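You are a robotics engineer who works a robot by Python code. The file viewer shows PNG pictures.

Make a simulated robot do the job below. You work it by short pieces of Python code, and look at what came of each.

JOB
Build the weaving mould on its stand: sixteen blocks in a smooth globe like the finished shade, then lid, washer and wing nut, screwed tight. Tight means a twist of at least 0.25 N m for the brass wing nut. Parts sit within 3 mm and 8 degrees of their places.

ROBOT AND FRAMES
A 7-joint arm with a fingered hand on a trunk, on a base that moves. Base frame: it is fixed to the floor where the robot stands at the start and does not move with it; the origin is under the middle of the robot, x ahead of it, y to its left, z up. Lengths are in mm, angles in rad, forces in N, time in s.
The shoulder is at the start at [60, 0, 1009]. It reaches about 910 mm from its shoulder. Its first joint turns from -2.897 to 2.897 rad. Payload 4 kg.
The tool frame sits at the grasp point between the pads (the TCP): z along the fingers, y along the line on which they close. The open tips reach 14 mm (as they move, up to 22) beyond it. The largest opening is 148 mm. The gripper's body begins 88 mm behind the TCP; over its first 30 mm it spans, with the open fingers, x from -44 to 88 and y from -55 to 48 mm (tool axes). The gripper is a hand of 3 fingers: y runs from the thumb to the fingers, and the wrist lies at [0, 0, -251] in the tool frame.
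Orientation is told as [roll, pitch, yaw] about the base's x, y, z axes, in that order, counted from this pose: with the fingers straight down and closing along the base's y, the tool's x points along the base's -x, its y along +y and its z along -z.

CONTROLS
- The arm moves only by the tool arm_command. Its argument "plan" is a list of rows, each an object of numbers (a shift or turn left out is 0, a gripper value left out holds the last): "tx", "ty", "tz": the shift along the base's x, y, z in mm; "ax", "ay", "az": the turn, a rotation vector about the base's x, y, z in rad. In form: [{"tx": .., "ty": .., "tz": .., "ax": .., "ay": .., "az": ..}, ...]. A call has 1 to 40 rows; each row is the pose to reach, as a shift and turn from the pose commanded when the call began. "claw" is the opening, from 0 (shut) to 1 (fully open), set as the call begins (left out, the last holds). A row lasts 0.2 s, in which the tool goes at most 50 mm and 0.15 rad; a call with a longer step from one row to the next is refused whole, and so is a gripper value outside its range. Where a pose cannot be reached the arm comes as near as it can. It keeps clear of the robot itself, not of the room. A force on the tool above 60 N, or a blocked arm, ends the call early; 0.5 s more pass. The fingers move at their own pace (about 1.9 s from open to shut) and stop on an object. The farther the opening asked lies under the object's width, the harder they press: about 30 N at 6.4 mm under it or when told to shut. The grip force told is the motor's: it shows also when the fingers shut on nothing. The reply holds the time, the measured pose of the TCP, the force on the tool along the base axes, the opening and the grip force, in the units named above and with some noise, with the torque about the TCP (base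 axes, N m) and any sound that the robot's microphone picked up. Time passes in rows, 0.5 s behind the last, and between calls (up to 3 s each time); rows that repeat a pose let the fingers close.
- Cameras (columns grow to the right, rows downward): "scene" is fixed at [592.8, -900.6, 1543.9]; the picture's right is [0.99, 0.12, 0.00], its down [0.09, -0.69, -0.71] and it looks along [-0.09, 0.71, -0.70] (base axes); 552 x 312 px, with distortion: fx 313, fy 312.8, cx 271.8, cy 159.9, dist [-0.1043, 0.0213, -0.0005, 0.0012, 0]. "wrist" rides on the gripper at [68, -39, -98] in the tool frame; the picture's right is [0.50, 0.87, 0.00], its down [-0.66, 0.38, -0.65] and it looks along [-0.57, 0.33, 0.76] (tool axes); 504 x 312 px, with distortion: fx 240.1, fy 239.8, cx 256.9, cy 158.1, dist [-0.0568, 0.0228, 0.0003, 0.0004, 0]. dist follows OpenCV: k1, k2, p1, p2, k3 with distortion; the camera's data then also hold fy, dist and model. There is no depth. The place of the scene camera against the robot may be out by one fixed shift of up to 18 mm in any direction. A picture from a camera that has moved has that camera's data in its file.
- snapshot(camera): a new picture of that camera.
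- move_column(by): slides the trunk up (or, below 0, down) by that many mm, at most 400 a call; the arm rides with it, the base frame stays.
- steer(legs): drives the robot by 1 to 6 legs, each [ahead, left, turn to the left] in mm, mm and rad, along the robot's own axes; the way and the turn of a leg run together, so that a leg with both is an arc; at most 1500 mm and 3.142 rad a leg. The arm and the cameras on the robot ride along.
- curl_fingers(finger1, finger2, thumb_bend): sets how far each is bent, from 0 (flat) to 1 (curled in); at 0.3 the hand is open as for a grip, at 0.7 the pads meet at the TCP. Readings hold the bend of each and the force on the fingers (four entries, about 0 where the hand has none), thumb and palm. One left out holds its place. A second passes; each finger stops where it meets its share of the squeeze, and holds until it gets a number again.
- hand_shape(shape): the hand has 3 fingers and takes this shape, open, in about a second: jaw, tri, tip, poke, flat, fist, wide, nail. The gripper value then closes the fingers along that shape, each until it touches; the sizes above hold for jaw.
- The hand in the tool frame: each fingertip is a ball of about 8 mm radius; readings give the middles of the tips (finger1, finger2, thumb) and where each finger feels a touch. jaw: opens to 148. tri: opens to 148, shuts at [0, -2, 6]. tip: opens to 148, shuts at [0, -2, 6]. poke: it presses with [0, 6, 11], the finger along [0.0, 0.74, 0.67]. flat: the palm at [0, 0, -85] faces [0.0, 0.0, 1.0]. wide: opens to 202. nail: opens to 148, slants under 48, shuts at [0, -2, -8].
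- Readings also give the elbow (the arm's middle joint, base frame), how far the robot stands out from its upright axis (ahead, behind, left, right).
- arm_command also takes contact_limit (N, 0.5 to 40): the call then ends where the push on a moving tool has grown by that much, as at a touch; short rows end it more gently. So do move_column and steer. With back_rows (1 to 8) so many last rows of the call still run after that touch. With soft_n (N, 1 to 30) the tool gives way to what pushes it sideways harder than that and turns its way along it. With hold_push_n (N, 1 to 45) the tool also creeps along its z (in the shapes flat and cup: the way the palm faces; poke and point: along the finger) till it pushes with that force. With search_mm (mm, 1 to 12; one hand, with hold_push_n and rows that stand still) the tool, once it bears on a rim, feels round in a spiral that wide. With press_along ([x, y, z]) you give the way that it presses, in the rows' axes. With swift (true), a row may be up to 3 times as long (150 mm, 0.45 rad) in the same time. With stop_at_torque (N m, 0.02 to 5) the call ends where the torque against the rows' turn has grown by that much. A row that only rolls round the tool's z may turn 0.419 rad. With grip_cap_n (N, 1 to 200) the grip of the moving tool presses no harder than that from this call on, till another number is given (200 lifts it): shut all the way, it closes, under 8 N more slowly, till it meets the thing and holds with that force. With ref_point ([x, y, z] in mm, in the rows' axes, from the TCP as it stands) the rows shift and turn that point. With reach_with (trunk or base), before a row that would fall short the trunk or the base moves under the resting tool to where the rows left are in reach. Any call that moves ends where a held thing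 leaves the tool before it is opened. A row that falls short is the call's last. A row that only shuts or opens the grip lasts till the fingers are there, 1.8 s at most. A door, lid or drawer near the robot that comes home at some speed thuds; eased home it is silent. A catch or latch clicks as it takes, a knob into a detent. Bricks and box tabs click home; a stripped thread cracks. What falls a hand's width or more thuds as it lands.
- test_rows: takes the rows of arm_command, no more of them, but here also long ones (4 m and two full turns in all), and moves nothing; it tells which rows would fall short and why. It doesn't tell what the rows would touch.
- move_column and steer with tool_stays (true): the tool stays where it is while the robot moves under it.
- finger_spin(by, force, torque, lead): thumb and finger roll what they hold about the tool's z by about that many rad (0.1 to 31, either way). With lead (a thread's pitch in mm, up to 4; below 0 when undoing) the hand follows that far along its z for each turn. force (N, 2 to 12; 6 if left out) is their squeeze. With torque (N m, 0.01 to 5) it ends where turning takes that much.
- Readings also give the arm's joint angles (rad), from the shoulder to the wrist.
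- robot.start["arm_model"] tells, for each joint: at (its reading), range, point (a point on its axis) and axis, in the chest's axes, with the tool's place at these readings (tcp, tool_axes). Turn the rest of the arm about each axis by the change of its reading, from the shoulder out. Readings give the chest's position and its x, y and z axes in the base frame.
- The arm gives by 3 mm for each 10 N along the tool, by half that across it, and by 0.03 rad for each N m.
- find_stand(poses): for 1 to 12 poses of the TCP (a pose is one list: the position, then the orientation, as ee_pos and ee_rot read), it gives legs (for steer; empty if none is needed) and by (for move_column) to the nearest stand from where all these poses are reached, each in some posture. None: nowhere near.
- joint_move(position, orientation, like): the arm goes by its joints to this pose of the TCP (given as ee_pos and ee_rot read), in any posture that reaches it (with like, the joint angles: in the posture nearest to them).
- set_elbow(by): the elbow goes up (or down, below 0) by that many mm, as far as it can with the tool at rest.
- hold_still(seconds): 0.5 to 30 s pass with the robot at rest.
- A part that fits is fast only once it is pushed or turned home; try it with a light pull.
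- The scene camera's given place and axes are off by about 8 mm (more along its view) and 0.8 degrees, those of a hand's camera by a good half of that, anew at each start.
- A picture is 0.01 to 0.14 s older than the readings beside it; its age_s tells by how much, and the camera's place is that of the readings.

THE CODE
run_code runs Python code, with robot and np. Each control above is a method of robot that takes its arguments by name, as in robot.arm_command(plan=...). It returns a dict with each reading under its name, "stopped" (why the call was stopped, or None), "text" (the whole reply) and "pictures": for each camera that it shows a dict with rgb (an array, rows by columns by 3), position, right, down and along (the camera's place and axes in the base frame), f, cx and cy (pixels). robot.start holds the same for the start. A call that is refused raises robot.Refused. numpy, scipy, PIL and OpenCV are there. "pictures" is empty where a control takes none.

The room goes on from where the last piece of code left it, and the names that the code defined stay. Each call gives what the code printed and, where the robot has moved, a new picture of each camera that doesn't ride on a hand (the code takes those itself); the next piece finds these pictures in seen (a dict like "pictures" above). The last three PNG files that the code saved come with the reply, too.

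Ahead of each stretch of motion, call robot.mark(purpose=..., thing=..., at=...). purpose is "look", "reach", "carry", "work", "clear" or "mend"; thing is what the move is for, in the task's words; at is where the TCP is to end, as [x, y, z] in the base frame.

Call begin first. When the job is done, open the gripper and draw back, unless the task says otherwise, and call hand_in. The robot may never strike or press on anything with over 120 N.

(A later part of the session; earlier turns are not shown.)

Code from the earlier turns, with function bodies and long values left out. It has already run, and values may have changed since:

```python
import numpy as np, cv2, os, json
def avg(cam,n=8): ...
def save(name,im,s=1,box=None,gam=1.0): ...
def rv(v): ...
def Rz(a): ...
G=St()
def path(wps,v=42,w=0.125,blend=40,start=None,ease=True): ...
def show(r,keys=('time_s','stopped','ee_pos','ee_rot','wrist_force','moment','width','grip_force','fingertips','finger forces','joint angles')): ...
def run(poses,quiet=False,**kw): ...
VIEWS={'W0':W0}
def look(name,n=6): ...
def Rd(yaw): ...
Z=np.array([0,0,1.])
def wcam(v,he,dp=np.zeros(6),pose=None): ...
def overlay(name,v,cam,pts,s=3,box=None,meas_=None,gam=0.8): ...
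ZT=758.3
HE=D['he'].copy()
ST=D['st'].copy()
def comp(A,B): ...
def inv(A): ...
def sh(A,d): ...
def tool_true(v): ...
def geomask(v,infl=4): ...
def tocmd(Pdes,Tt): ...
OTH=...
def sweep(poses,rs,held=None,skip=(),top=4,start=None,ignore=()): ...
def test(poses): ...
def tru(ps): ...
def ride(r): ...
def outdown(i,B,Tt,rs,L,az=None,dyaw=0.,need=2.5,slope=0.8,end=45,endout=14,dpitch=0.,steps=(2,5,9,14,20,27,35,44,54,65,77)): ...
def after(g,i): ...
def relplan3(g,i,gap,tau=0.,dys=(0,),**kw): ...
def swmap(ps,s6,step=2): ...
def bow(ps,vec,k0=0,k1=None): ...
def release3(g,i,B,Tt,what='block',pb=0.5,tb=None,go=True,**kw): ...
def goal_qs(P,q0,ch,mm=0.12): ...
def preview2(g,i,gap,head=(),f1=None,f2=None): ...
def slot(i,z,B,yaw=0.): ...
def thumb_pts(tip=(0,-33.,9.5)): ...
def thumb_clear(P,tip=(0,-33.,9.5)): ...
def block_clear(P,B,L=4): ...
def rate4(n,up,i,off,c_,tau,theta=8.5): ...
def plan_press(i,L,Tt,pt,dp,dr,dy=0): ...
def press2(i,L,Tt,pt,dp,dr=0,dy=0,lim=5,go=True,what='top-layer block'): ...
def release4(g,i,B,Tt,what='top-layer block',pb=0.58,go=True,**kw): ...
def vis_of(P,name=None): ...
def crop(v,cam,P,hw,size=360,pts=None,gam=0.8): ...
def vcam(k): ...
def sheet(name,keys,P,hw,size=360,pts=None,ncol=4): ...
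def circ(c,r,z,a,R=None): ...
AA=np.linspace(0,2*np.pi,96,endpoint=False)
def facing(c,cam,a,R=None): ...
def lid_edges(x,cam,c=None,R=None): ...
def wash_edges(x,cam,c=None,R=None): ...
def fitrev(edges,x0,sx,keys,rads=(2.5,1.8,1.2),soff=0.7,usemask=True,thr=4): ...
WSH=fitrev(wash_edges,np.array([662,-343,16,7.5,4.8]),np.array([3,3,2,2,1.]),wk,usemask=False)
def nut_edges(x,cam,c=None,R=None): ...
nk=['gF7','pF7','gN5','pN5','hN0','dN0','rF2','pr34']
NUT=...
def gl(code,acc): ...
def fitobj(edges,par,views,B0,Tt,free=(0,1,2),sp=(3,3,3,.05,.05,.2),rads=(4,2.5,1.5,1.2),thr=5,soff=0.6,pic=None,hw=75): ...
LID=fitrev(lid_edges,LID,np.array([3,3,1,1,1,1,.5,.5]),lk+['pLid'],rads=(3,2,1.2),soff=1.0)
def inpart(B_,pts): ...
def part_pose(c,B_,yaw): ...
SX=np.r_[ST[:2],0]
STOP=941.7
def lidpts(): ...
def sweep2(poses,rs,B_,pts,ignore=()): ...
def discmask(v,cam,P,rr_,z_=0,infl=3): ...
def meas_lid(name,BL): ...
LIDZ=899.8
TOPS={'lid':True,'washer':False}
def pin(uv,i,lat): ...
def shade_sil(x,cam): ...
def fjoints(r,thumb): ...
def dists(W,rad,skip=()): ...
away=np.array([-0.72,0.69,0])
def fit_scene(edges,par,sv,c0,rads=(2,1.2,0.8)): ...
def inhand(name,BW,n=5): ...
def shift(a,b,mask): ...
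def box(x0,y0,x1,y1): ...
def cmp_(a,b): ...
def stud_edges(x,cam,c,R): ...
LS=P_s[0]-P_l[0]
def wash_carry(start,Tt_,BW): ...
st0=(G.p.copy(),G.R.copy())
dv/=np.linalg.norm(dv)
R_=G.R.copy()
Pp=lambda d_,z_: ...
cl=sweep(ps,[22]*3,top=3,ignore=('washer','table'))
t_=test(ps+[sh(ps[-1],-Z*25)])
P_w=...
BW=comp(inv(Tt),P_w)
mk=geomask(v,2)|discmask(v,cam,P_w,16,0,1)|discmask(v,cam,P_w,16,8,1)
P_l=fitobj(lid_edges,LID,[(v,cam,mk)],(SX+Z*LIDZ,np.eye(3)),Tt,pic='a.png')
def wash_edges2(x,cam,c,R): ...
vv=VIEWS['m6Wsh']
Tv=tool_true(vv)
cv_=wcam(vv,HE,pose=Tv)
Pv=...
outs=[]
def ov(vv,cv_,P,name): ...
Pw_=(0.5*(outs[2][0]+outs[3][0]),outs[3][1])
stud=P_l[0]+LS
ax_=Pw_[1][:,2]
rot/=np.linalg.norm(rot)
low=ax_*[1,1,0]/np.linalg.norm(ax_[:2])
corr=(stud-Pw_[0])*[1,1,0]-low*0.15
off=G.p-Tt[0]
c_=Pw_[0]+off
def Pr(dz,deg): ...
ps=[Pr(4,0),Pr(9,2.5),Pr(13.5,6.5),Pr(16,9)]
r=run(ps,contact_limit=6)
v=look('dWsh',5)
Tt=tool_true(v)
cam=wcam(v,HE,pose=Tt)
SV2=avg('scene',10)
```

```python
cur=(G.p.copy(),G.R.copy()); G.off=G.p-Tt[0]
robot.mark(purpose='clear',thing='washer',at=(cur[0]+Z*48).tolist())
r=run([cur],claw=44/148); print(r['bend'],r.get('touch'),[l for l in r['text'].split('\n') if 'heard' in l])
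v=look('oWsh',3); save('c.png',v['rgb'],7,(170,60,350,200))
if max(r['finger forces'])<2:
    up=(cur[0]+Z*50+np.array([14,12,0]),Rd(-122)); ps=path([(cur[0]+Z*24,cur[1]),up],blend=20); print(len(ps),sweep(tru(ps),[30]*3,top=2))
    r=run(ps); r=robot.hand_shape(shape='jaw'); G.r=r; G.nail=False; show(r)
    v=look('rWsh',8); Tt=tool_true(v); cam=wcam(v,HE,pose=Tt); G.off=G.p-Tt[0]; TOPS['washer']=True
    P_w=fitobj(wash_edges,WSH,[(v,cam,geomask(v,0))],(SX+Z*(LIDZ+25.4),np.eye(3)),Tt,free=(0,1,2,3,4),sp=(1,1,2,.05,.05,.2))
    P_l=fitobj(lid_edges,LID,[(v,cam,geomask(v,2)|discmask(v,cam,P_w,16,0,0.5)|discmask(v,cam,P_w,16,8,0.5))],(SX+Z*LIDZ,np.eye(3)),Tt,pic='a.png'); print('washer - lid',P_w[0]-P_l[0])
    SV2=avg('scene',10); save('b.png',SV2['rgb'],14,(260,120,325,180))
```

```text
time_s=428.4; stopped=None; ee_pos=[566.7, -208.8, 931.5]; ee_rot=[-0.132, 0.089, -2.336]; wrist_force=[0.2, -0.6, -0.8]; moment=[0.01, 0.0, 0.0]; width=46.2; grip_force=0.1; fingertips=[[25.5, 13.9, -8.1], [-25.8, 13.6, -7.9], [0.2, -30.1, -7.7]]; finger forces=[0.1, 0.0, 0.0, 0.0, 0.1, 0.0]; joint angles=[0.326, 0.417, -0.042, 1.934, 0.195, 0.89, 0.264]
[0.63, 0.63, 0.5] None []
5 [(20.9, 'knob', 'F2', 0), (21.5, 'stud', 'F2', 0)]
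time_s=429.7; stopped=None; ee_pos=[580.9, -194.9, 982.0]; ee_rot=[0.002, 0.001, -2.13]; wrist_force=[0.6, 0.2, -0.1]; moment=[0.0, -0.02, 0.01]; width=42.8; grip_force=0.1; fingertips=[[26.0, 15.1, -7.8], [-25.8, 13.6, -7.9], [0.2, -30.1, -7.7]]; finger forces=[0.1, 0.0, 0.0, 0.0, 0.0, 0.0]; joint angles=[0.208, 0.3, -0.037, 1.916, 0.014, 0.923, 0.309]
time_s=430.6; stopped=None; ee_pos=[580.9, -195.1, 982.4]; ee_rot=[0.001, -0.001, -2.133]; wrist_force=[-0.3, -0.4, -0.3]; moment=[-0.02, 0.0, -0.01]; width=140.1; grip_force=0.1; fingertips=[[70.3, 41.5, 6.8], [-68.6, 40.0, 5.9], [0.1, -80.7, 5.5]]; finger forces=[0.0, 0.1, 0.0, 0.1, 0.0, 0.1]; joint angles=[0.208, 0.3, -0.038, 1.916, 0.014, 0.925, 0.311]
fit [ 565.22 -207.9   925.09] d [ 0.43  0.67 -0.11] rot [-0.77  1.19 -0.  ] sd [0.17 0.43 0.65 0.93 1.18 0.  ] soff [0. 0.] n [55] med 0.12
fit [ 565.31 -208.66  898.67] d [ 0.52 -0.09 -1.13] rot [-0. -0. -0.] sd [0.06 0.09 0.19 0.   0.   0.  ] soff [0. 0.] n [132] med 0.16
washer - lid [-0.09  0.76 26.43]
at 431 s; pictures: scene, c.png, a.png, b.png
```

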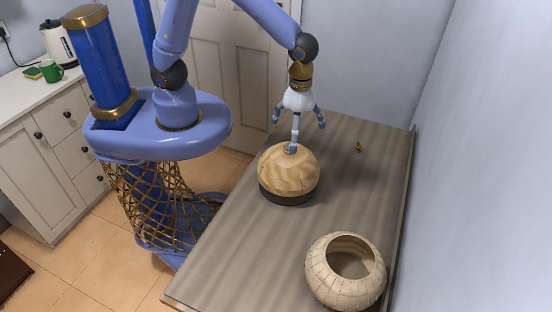

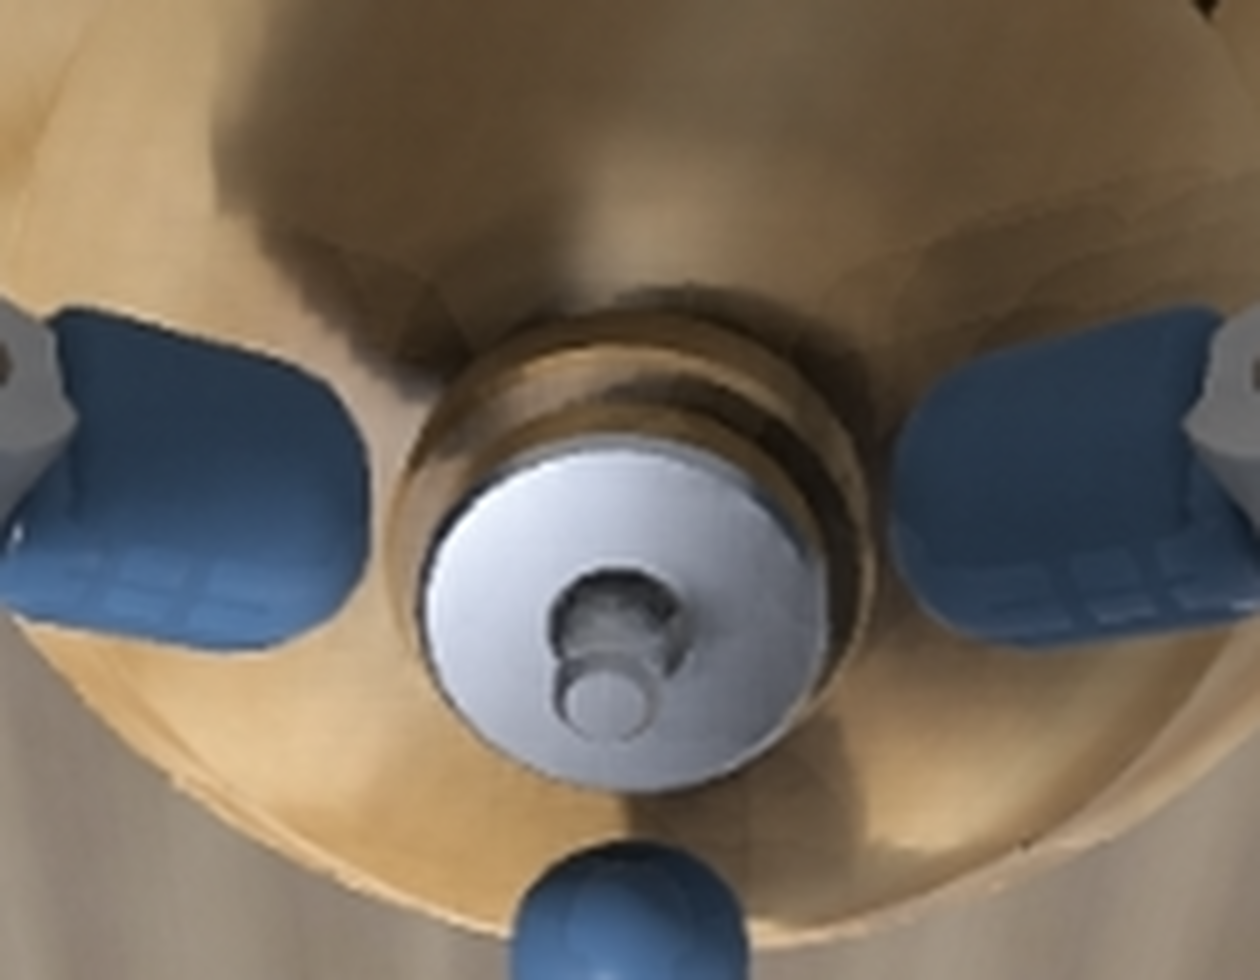

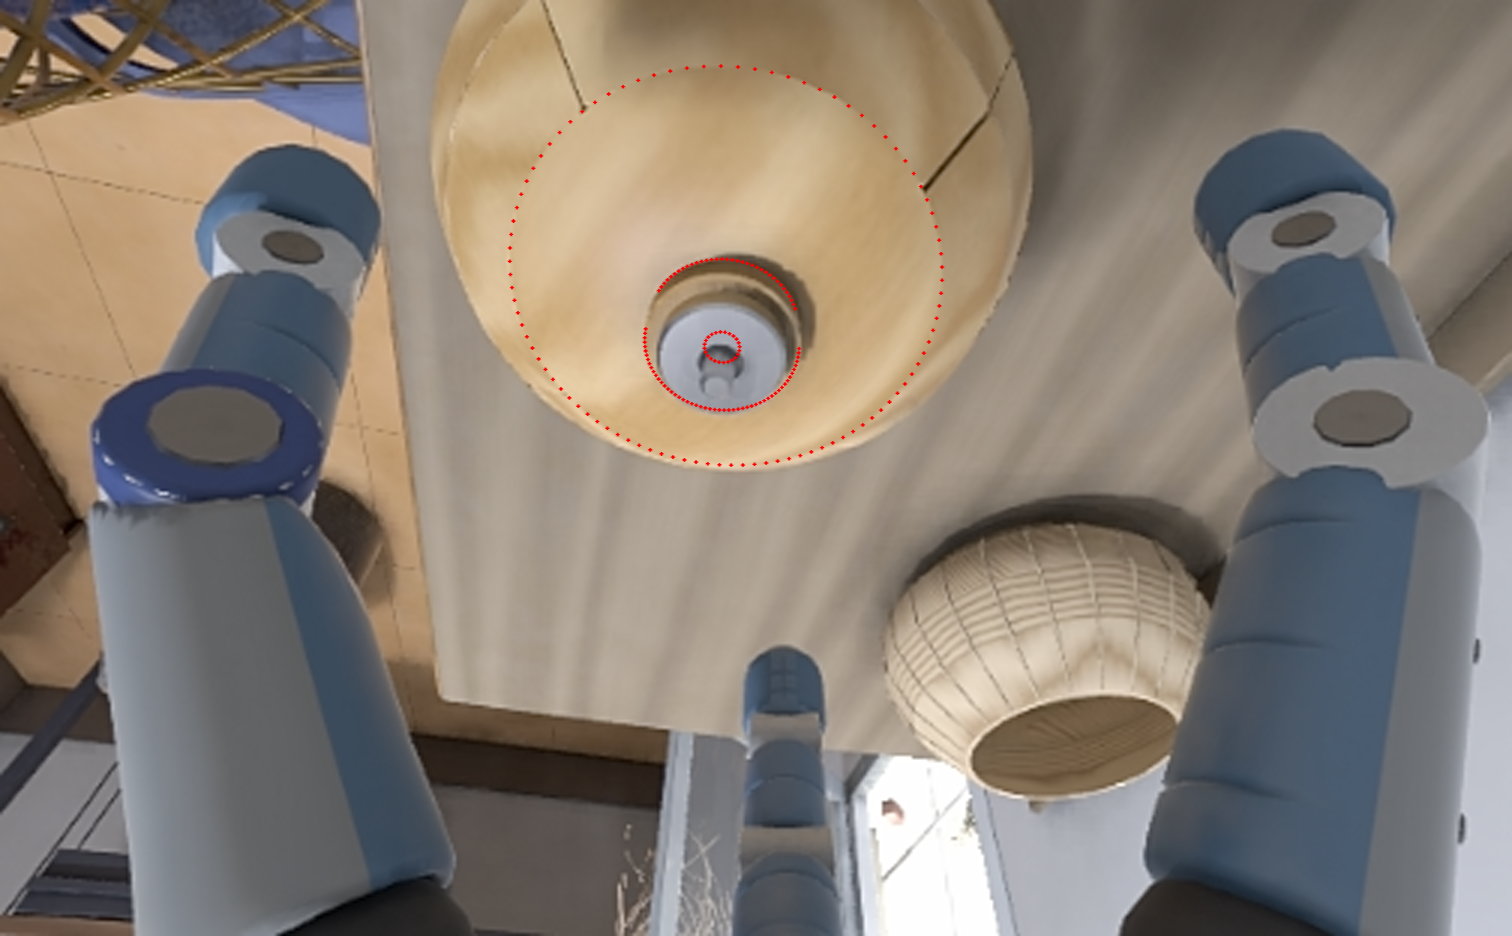

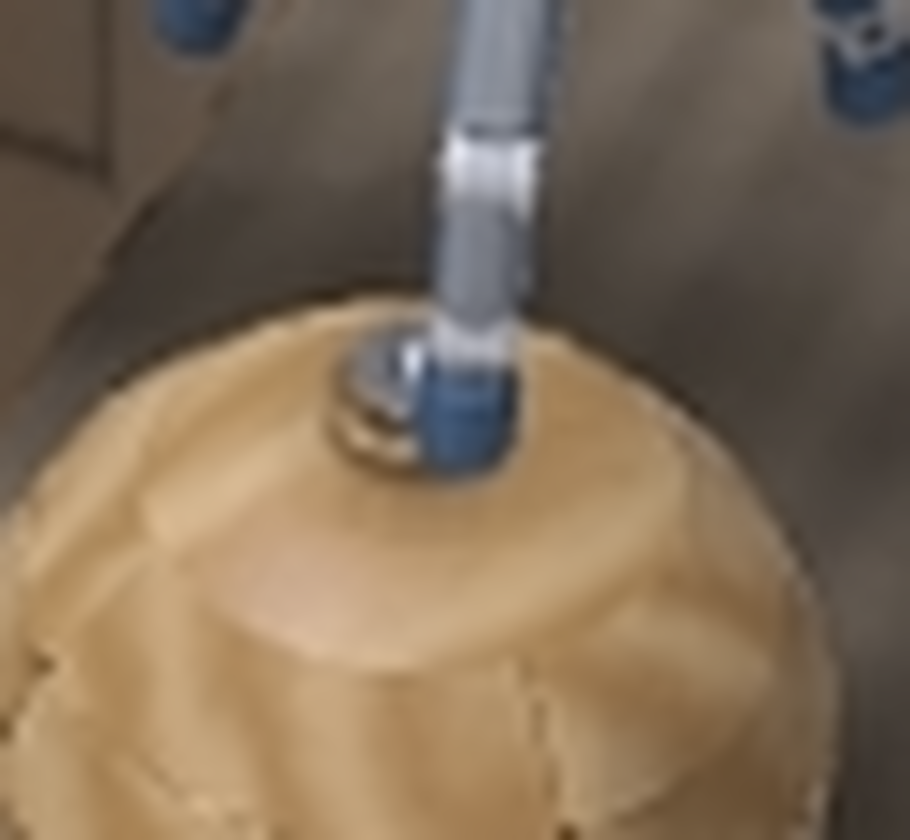

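```python
cur=(G.p.copy(),G.R.copy()); ywN=np.degrees(NUT[2])-180; G.off=G.p-Tt[0]; print(G.off)
PN=(np.r_[NUT[:2],ZT+16.3]-Rd(ywN)@[0,-2,0],Rd(ywN)); pk=sh(PN,np.array([1.3,0.3,1.0])); dv=(PN[0]-SX)*[1,1,0]; dv/=np.linalg.norm(dv)
ps=path([(SX+dv*130+Z*965,Rd(-108)),sh(pk,Z*85-dv*12),sh(pk,Z*36)],v=44,blend=55)
cl=sweep(tru(ps),[82]*3,top=3,start=Tt); t_=test(ps+[pk]); print(len(ps),cl,t_); assert cl[0][0]>10 and 'every row' in t_
robot.mark(purpose='reach',thing='wing nut',at=pk[0].tolist())
r=run(ps,claw=(2*30-16)/148,grip_cap_n=15); print(r['bend'],r['shape'])
v=look('pNut',6); Tt=tool_true(v); cam=wcam(v,HE,pose=Tt); G.off=G.p-Tt[0]
P_n=fitobj(nut_edges,NUT,[(v,cam,geomask(v,1))],(np.r_[NUT[:2],ZT],Rz(NUT[2])),Tt,free=(0,1,2,5),sp=(3,3,1,.05,.05,.05),rads=(5,3,2,1.2),thr=8); BN_=comp(inv(Tt),P_n); print('nut in tool',BN_[0].round(2),BN_[1][:,0].round(3))
Ed,Vd=nut_edges(NUT,cam,*P_n); overlay('a.png',v,cam,Ed[Vd,0],9,(190,55,330,165))
```

```text
[ 0.15 -1.13  0.25]
11 [(40.7, 'table', 'F1', 10), (53.9, 'nut', 'Th', 10), (55.5, 'washerOn', 'F2', 1)] every row is in reach
time_s=433.3; stopped=None; ee_pos=[822.7, 6.2, 813.9]; ee_rot=[-0.002, 0.001, -1.519]; wrist_force=[0.4, 0.1, -0.3]; moment=[0.01, -0.01, -0.01]; width=43.7; grip_force=0.1; fingertips=[[25.7, 15.5, 6.4], [-25.5, 14.8, 5.5], [0.0, -29.7, 6.3]]; finger forces=[0.0, 0.0, 0.0, 0.1, 0.0, 0.0]; joint angles=[-0.126, 1.326, 0.113, 0.572, -0.113, 1.246, 0.14]
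[0.58, 0.58, 0.58] jaw
fit [818.51   5.68 761.75] d [-0.18  0.63 -0.07] rot [0. 0. 1.] sd [0.21 0.38 0.68 0.   0.   0.21] soff [0. 0.] n [48] med 0.16
nut in tool [-0.58 -3.81 51.97] [ 1.   -0.02  0.  ]
at 433 s; pictures: scene, a.png
```

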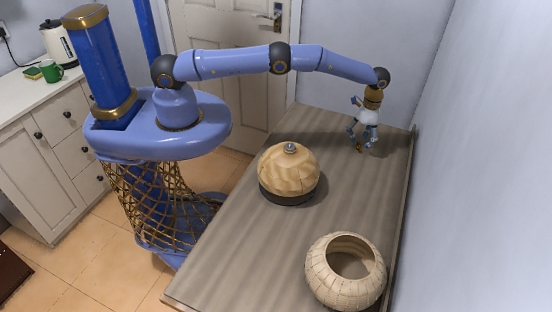

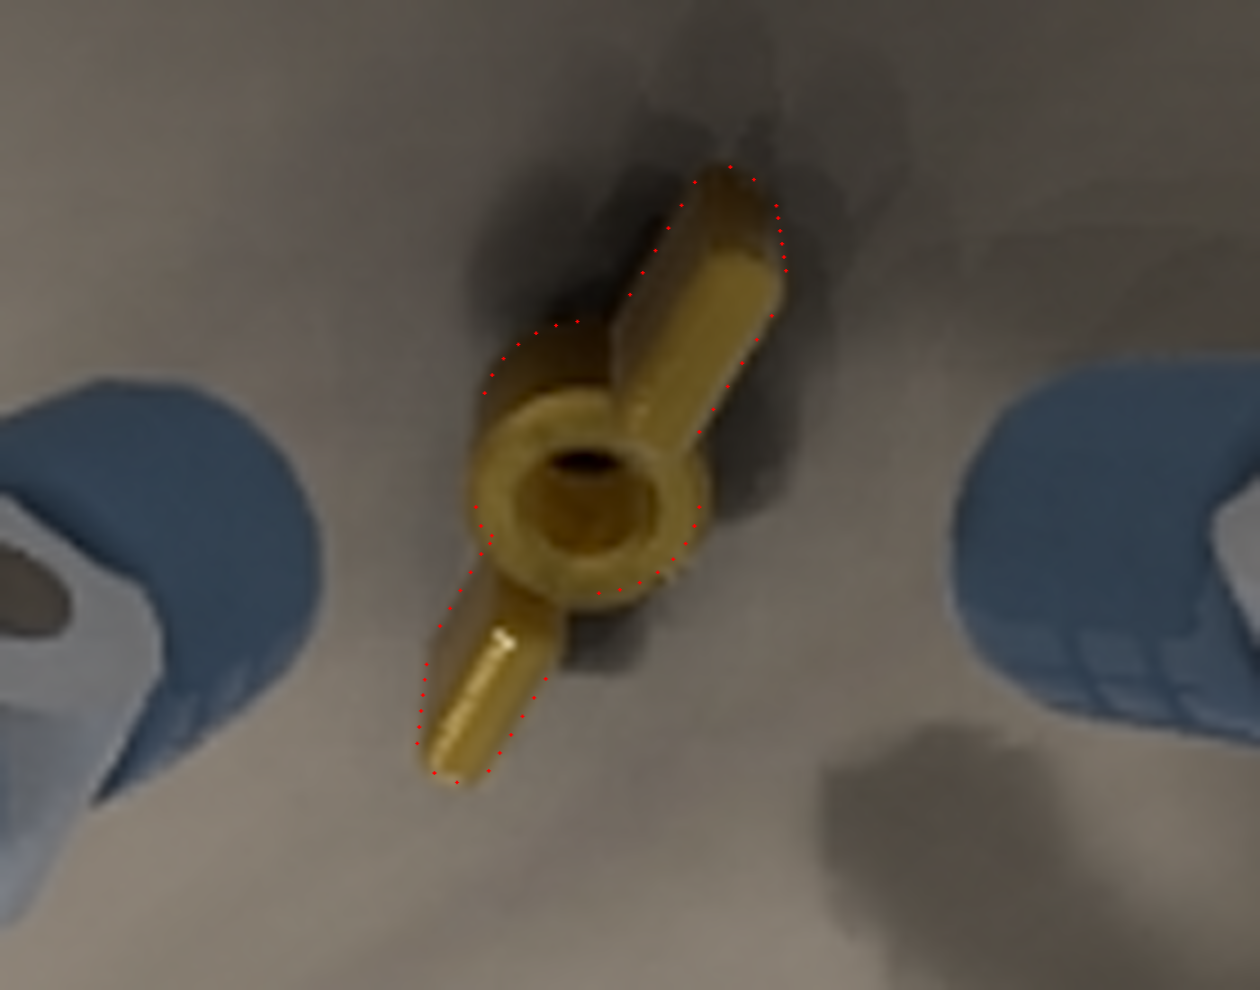

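```python
def nut_edges2(x,cam,c=None,R=None):
    E_,V_=nut_edges(x,cam,c,R); c=np.r_[x[:2],ZT] if c is None else c; Rr=Rz(x[2]) if R is None else R
    a=AA[::6]; q=Rr.T@(cam['position']-c); steep=q[2]>0.9*np.hypot(*q[:2])
    return np.concatenate([E_,circ(c,x[9],x[4]-0.2,a,Rr)]),np.concatenate([V_,(np.abs(np.sin(a))>0.5)&steep])
NUT=fitrev(nut_edges2,np.r_[NUT[:4],13.3,NUT[5:9],4.9],np.array([2,2,0.1,0.5,1.5,1,0.5,1,1,.7]),nk+['pNut'],rads=(2,1.5,1.2),thr=8)
P_n=fitobj(nut_edges2,NUT,[(v,cam,geomask(v,1))],P_n,Tt,free=(0,1,2,5),sp=(3,3,1,.05,.05,.05),rads=(2,1.2),thr=6)
Ed,Vd=nut_edges2(NUT,cam,*P_n); overlay('b.png',v,cam,Ed[Vd,0],9,(190,55,330,165))
ywN=np.degrees(np.arctan2(P_n[1][1,0],P_n[1][0,0]))-180; pk=tocmd((P_n[0]+Z*15.9-Rd(ywN)@[0,-2,0],Rd(ywN)),Tt)
r=run([sh(pk,Z*d_) for d_ in (27,15,6,1.5,0)]); print(r.get('touch'))
v=look('tNut',4); Tt=tool_true(v); cam=wcam(v,HE,pose=Tt); G.off=G.p-Tt[0]
P_n=fitobj(nut_edges2,NUT,[(v,cam,geomask(v,1))],P_n,Tt,free=(0,1,2,5),sp=(3,3,1,.05,.05,.05),rads=(4,2.5,1.2),thr=6); BN_=comp(inv(Tt),P_n); print('nut in tool',BN_[0].round(2),BN_[1][:,0].round(3))
Ed,Vd=nut_edges2(NUT,cam,*P_n); overlay('a.png',v,cam,Ed[Vd,0],9,(190,85,330,195))
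```

```text
[818.99   5.25   1.64   8.76  13.95  23.47   2.97  19.59   1.8    5.34] sd [0.26 0.28 0.   0.08 0.21 0.09 0.04 0.16 0.17 0.05] off [ 0.1 -0.7  0.4  0.1  0.3  0.4 -0.2 -0.9  0.3 -0.9  0.6  0.5 -0.6 -0.2 -0.4 -0.1 -0.3 -0.5] n [51, 56, 29, 59, 55, 55, 48, 47, 60] med 0.16
fit [818.5    5.56 761.76] d [-0.01 -0.12  0.02] rot [ 0.   -0.    0.06] sd [0.2  0.33 0.65 0.   0.   0.21] soff [0. 0.] n [63] med 0.14
time_s=434.8; stopped=None; ee_pos=[820.6, 5.6, 779.6]; ee_rot=[-0.002, 0.002, -1.494]; wrist_force=[0.1, 0.3, -0.1]; moment=[-0.01, 0.01, -0.01]; width=43.7; grip_force=0.1; fingertips=[[25.7, 15.5, 6.4], [-25.5, 14.8, 5.5], [0.0, -29.7, 6.3]]; finger forces=[0.1, 0.1, 0.0, 0.0, 0.0, 0.1]; joint angles=[-0.126, 1.379, 0.113, 0.574, -0.117, 1.194, 0.115]
None
fit [818.4    4.8  762.12] d [-0.1  -0.76  0.35] rot [0.   0.   0.26] sd [0.2  0.28 0.48 0.   0.   0.2 ] soff [0. 0.] n [62] med 0.12
nut in tool [-0.57 -1.75 17.7 ] [ 1. -0.  0.]
at 435 s; pictures: scene, b.png, a.png
```

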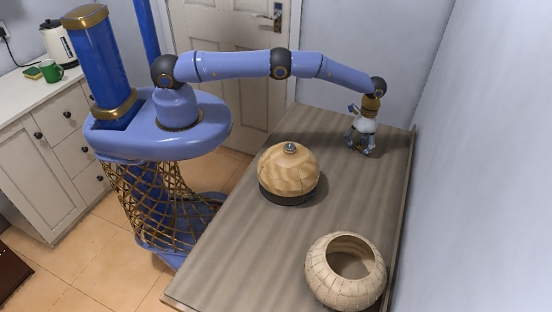

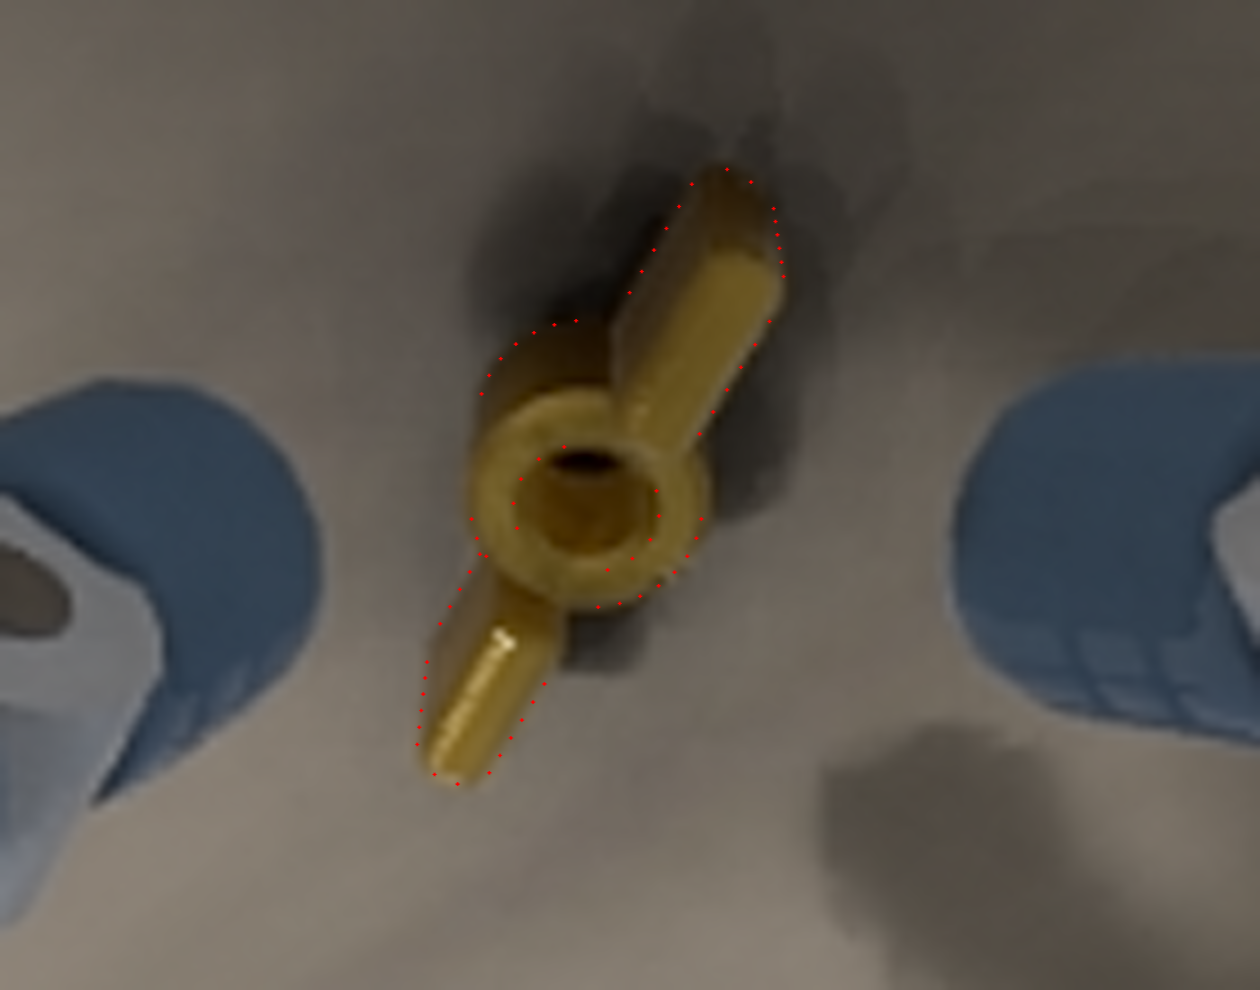

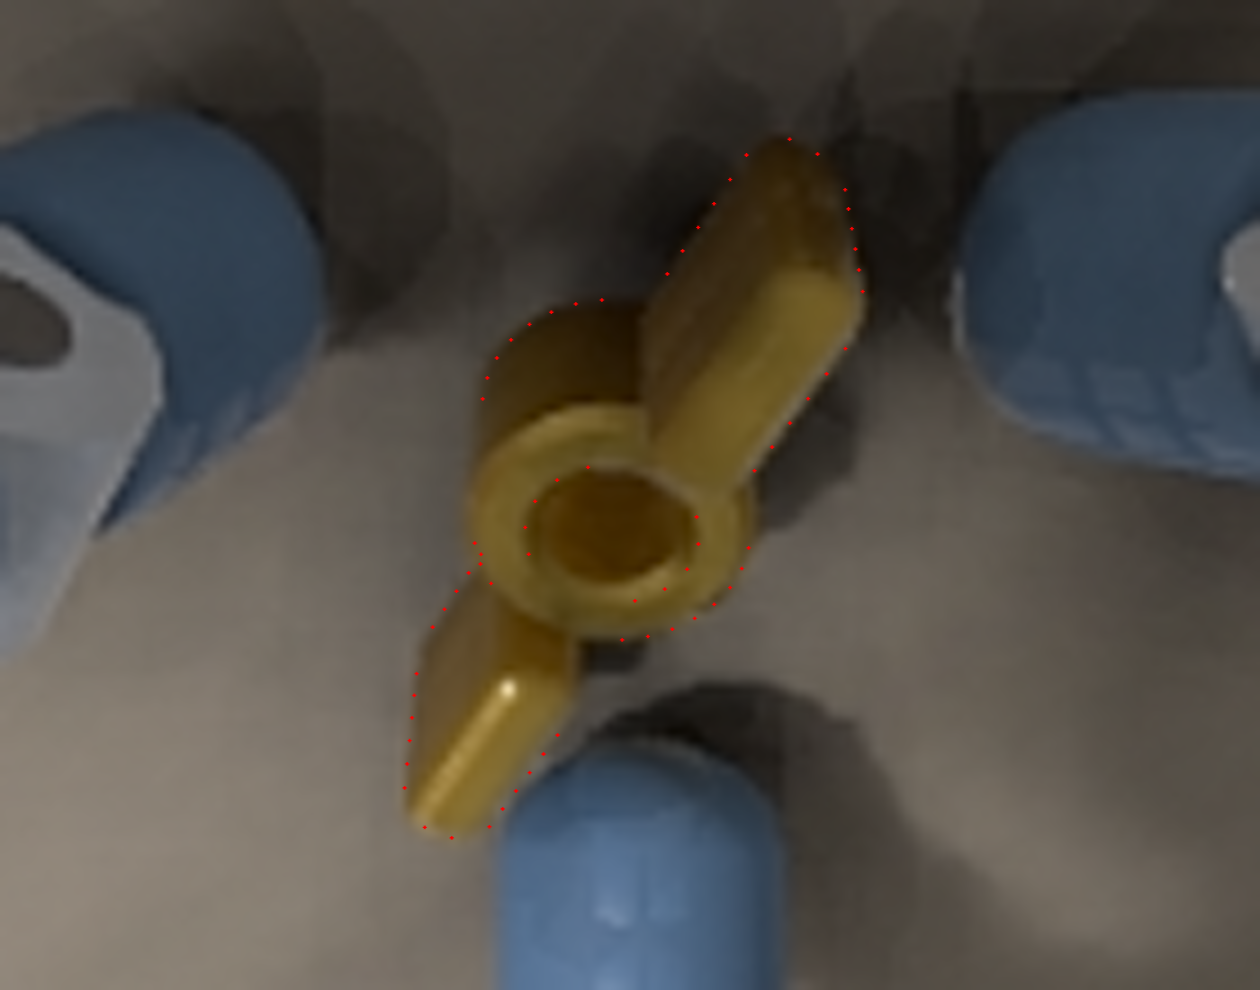

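```python
cur=(G.p.copy(),G.R.copy()); pk=sh(cur,-Z*2.0+cur[1]@[-0.5,0,0])
r=run([pk]*6,claw=0,grip_cap_n=15); print(r['bend'],r.get('touch'))
def nut_inhand(name,BN_,n=6,pic='a.png',sp=(3,3,1,.1,.1,.1),rads=(4,2.5,1.5,1.2)):
    v=look(name,n); Tt=tool_true(v); cam=wcam(v,HE,pose=Tt)
    P_=fitobj(nut_edges2,NUT,[(v,cam,geomask(v,-1.5))],comp(Tt,BN_),Tt,free=(0,1,2,3,4,5),sp=sp,rads=rads,thr=5); B_=comp(inv(Tt),P_)
    f_=lambda pts:((np.array(pts,float)-B_[0])@B_[1]).round(1).tolist()
    print('nut in tool',B_[0].round(2),'axis',B_[1][:,2].round(3),'wing',B_[1][:,0].round(3),'tips',f_(G.r['fingertips']),'touch',f_([t_ for t_ in G.r['touch'] if t_]) if G.r.get('touch') else None)
    if pic: Ed,Vd=nut_edges2(NUT,cam,*P_); overlay(pic,v,cam,Ed[Vd,0],9,(190,85,330,195))
    return v,Tt,B_
v,Tt,BN_=nut_inhand('gNut',(np.array([0,-2.5,15.7]),BN_[1]))
```

```text
time_s=436.4; stopped=None; ee_pos=[819.6, 6.9, 777.9]; ee_rot=[-0.002, 0.002, -1.494]; wrist_force=[0.2, -0.1, -0.6]; moment=[0.01, 0.04, 0.01]; width=14.8; grip_force=15.5; fingertips=[[8.8, 6.0, 5.6], [-12.8, 7.6, 6.0], [0.4, -17.5, 5.5]]; finger forces=[4.4, 5.3, 0.0, 0.0, 6.0, 0.0]; joint angles=[-0.126, 1.377, 0.113, 0.583, -0.117, 1.185, 0.117]
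[0.68, 0.66, 0.65] [[5.7, 1.9, 6.1], [-8.6, 3.4, 6.0], [-0.6, -12.2, 6.1]]
fit [816.58   4.18 762.1 ] d [-0.68 -2.03 -0.04] rot [ 0.9  -0.39  1.13] sd [0.27 0.54 0.65 1.01 0.69 0.3 ] soff [0. 0.] n [44] med 0.09
nut in tool [-1.97 -3.34 15.73] axis [-0.01 -0.01 -1.  ] wing [ 1.   -0.02 -0.01] tips [[10.7, -9.7, 9.9], [-10.9, -10.8, 9.8], [2.8, 14.0, 10.3]] touch [[7.7, -5.5, 9.5], [-6.6, -6.7, 9.7], [1.7, 8.7, 9.7]]
at 436 s; pictures: scene, a.png
```

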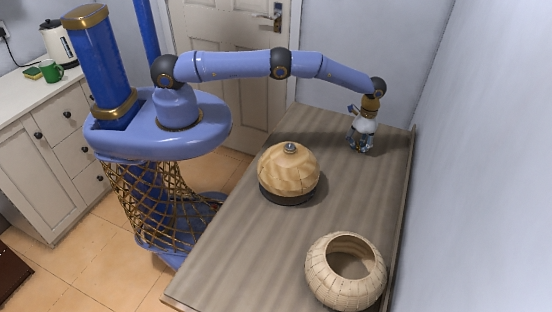

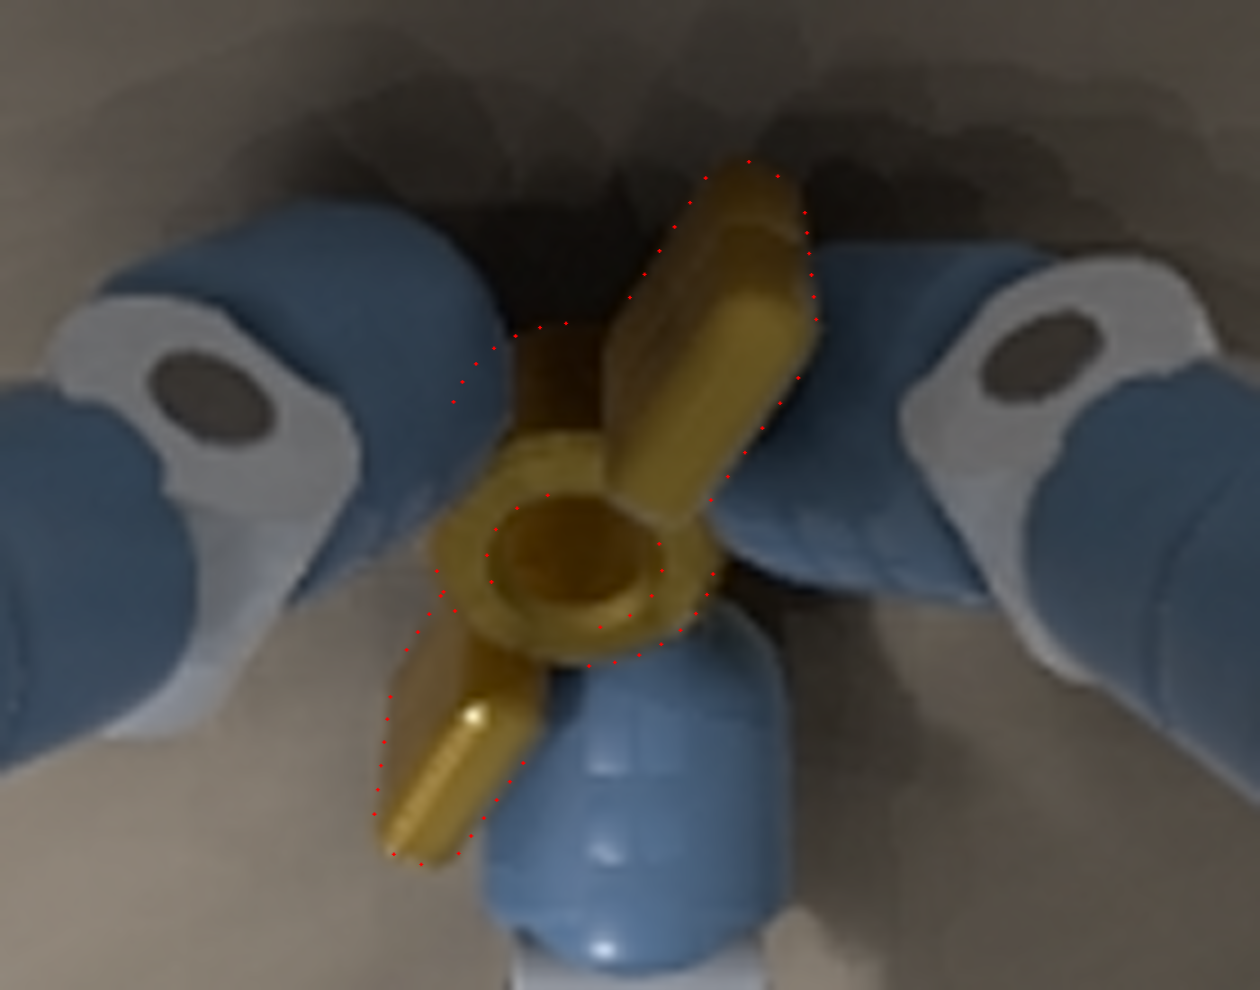

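```python
cur=(G.p.copy(),G.R.copy())
robot.mark(purpose='carry',thing='wing nut',at=[float(ST[0]),float(ST[1]),957.])
r=run([sh(cur,Z*d_) for d_ in (3,10,17,20)]); print(r['bend'],r.get('touch'))
v,Tt,BN_=nut_inhand('uNut',BN_,rads=(3,2,1.2)); G.off=G.p-Tt[0]
```

```text
time_s=437.5; stopped=None; ee_pos=[820.6, 5.9, 797.9]; ee_rot=[0.0, 0.002, -1.494]; wrist_force=[-0.4, 0.8, -0.7]; moment=[0.02, -0.02, -0.01]; width=12.9; grip_force=15.0; fingertips=[[8.8, 6.0, 5.6], [-12.2, 7.4, 6.2], [-0.3, -15.8, 6.9]]; finger forces=[11.6, 14.6, 0.0, 0.0, 15.6, 0.1]; joint angles=[-0.122, 1.337, 0.113, 0.607, -0.115, 1.203, 0.115]
[0.69, 0.67, 0.66] [[4.5, 3.0, 6.7], [-8.2, 3.7, 5.6], [0.2, -10.8, 5.5]]
fit [817.94   4.11 781.64] d [0.94 1.03 0.41] rot [ 2.36 -1.75  1.37] sd [0.23 0.43 0.56 0.85 0.61 0.25] soff [0. 0.] n [43] med 0.08
nut in tool [-1.01 -2.32 15.32] axis [-0.05 -0.04 -1.  ] wing [ 1.   -0.05 -0.05] tips [[9.9, -9.2, 8.8], [-11.1, -9.6, 9.3], [1.7, 13.0, 8.9]] touch [[5.7, -5.9, 8.1], [-7.0, -6.1, 9.8], [2.1, 8.0, 10.1]]
at 438 s; pictures: scene, a.png
```

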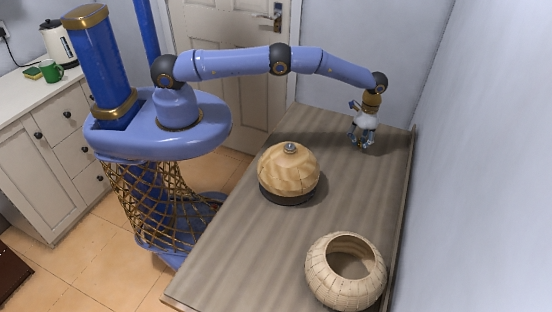

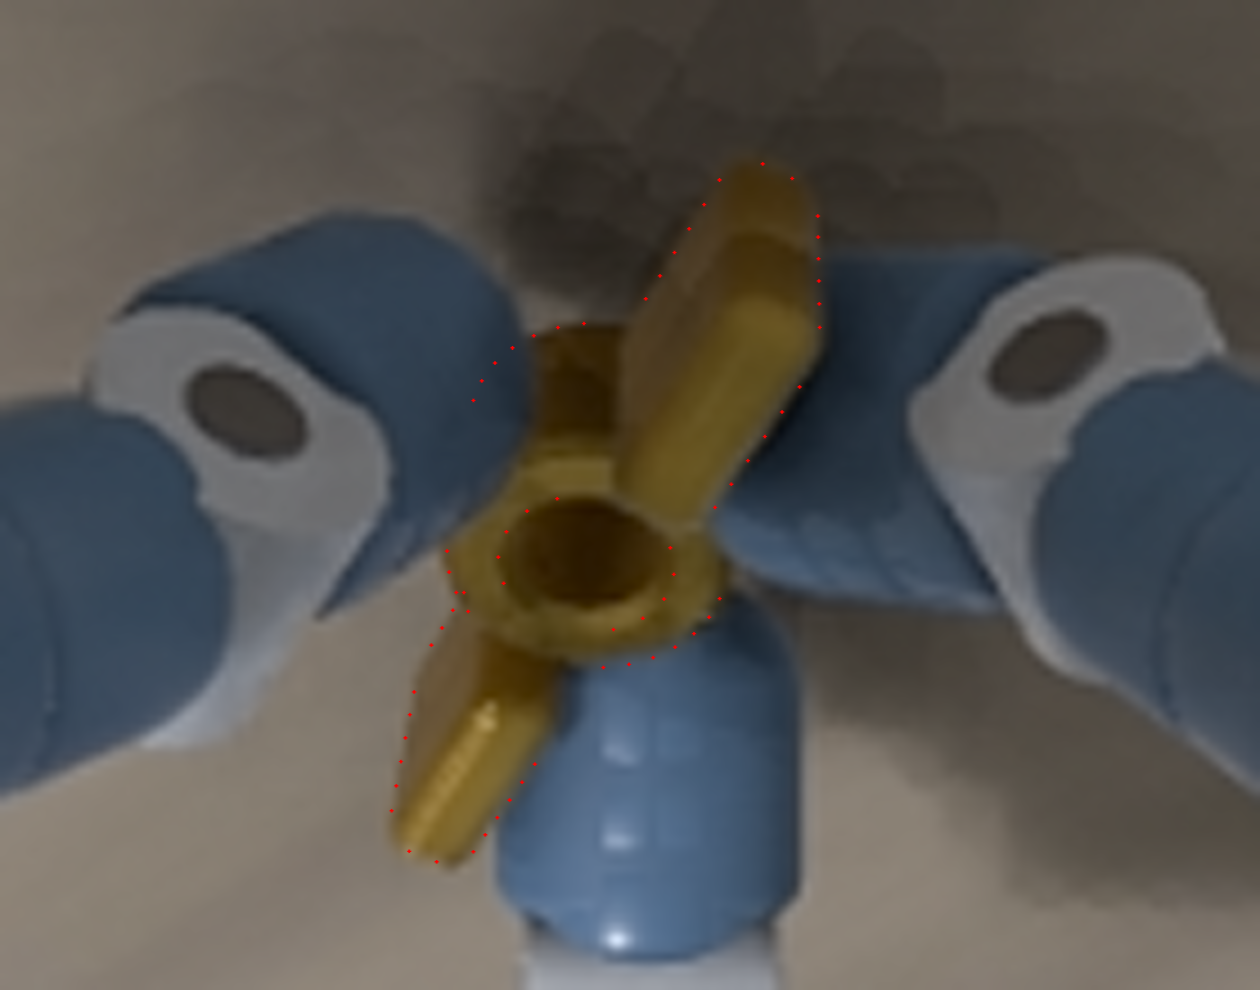

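```python
OTH.pop('nut',None); cur=(G.p.copy(),G.R.copy()); P_n=comp(Tt,BN_); dv=(P_n[0]-SX)*[1,1,0]; D0=np.linalg.norm(dv); dv/=D0
STUD=SX+np.array([0.4,0.2,0])
def nut_pose(c,B_,yaw): return part_pose(c,B_,yaw)
wps=[tocmd(nut_pose(STUD+dv*d_+Z*z_,BN_,y_),Tt) for d_,z_,y_ in ((305,850,-66),(170,950,-12),(40,966,38),(5,958,52),(0,STOP+6.5,55))]
ps=path(wps,v=40,w=0.135,blend=50); cl=sweep(tru(ps),[14]*3,top=3,start=Tt,ignore=('table',))
npts=np.array([[x_,y_,z_] for x_ in np.linspace(-24,24,13) for y_ in (-3,3) for z_ in (2,19)]+circ(0,8.8,0,AA[::6])[:,0].tolist())
t_=test(ps+[sh(ps[-1],-Z*12)]); print(len(ps),cl,sweep2(tru(ps),[14]*3,BN_,npts,ignore=('table',))[0],t_); assert cl[0][0]>8 and 'every row' in t_
r=run(ps); print(r['bend'],r.get('touch'),[l for l in r['text'].split('\n') if 'allow' in l or 'heard' in l])
v,Tt,BN_=nut_inhand('hNut',BN_,n=8); v['sv']=avg('scene',12); G.off=G.p-Tt[0]
save('b.png',v['sv']['rgb'],14,(260,115,325,175)); save('c.png',v['rgb'],3)
```

```text
20 [(11.9, 'stud', 'Th', 19), (16.9, 'washerOn', 'F1', 19), (24.9, 'knob', 'F1', 19)] [(8.0, 'stud', 18), (15.0, 'washerOn', 18), (23.0, 'knob', 18)] every row is in reach
time_s=442.0; stopped=None; ee_pos=[561.0, -205.9, 963.1]; ee_rot=[-0.045, -0.051, 0.965]; wrist_force=[0.3, -0.5, -0.6]; moment=[-0.01, 0.03, 0.0]; width=12.8; grip_force=15.4; fingertips=[[8.1, 5.3, 4.5], [-12.6, 6.2, 6.5], [-0.3, -15.8, 6.9]]; finger forces=[10.5, 14.9, 0.0, 0.0, 18.0, 0.1]; joint angles=[0.895, 0.318, 0.686, 2.053, -0.239, 0.794, -2.609]
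[0.69, 0.67, 0.66] [[4.8, 2.5, 5.4], [-7.9, 3.1, 6.0], [-0.6, -11.8, 5.3]] ["joints allow a turn about the tool's z of: [6.283, -1.222]"]
fit [ 564.76 -206.22  947.83] d [ 0.33 -0.24  0.07] rot [-0.11  0.25 -1.25] sd [0.18 0.49 0.55 0.93 0.59 0.22] soff [0. 0.] n [46] med 0.1
nut in tool [-1.01 -2.73 15.27] axis [-0.06 -0.04 -1.  ] wing [ 1.   -0.02 -0.06] tips [[9.5, -8.7, 9.9], [-11.3, -9.1, 9.0], [1.5, 12.6, 8.9]] touch [[6.2, -5.8, 9.3], [-6.5, -6.1, 9.4], [1.2, 8.6, 10.3]]
at 442 s; pictures: scene, a.png, b.png, c.png
```

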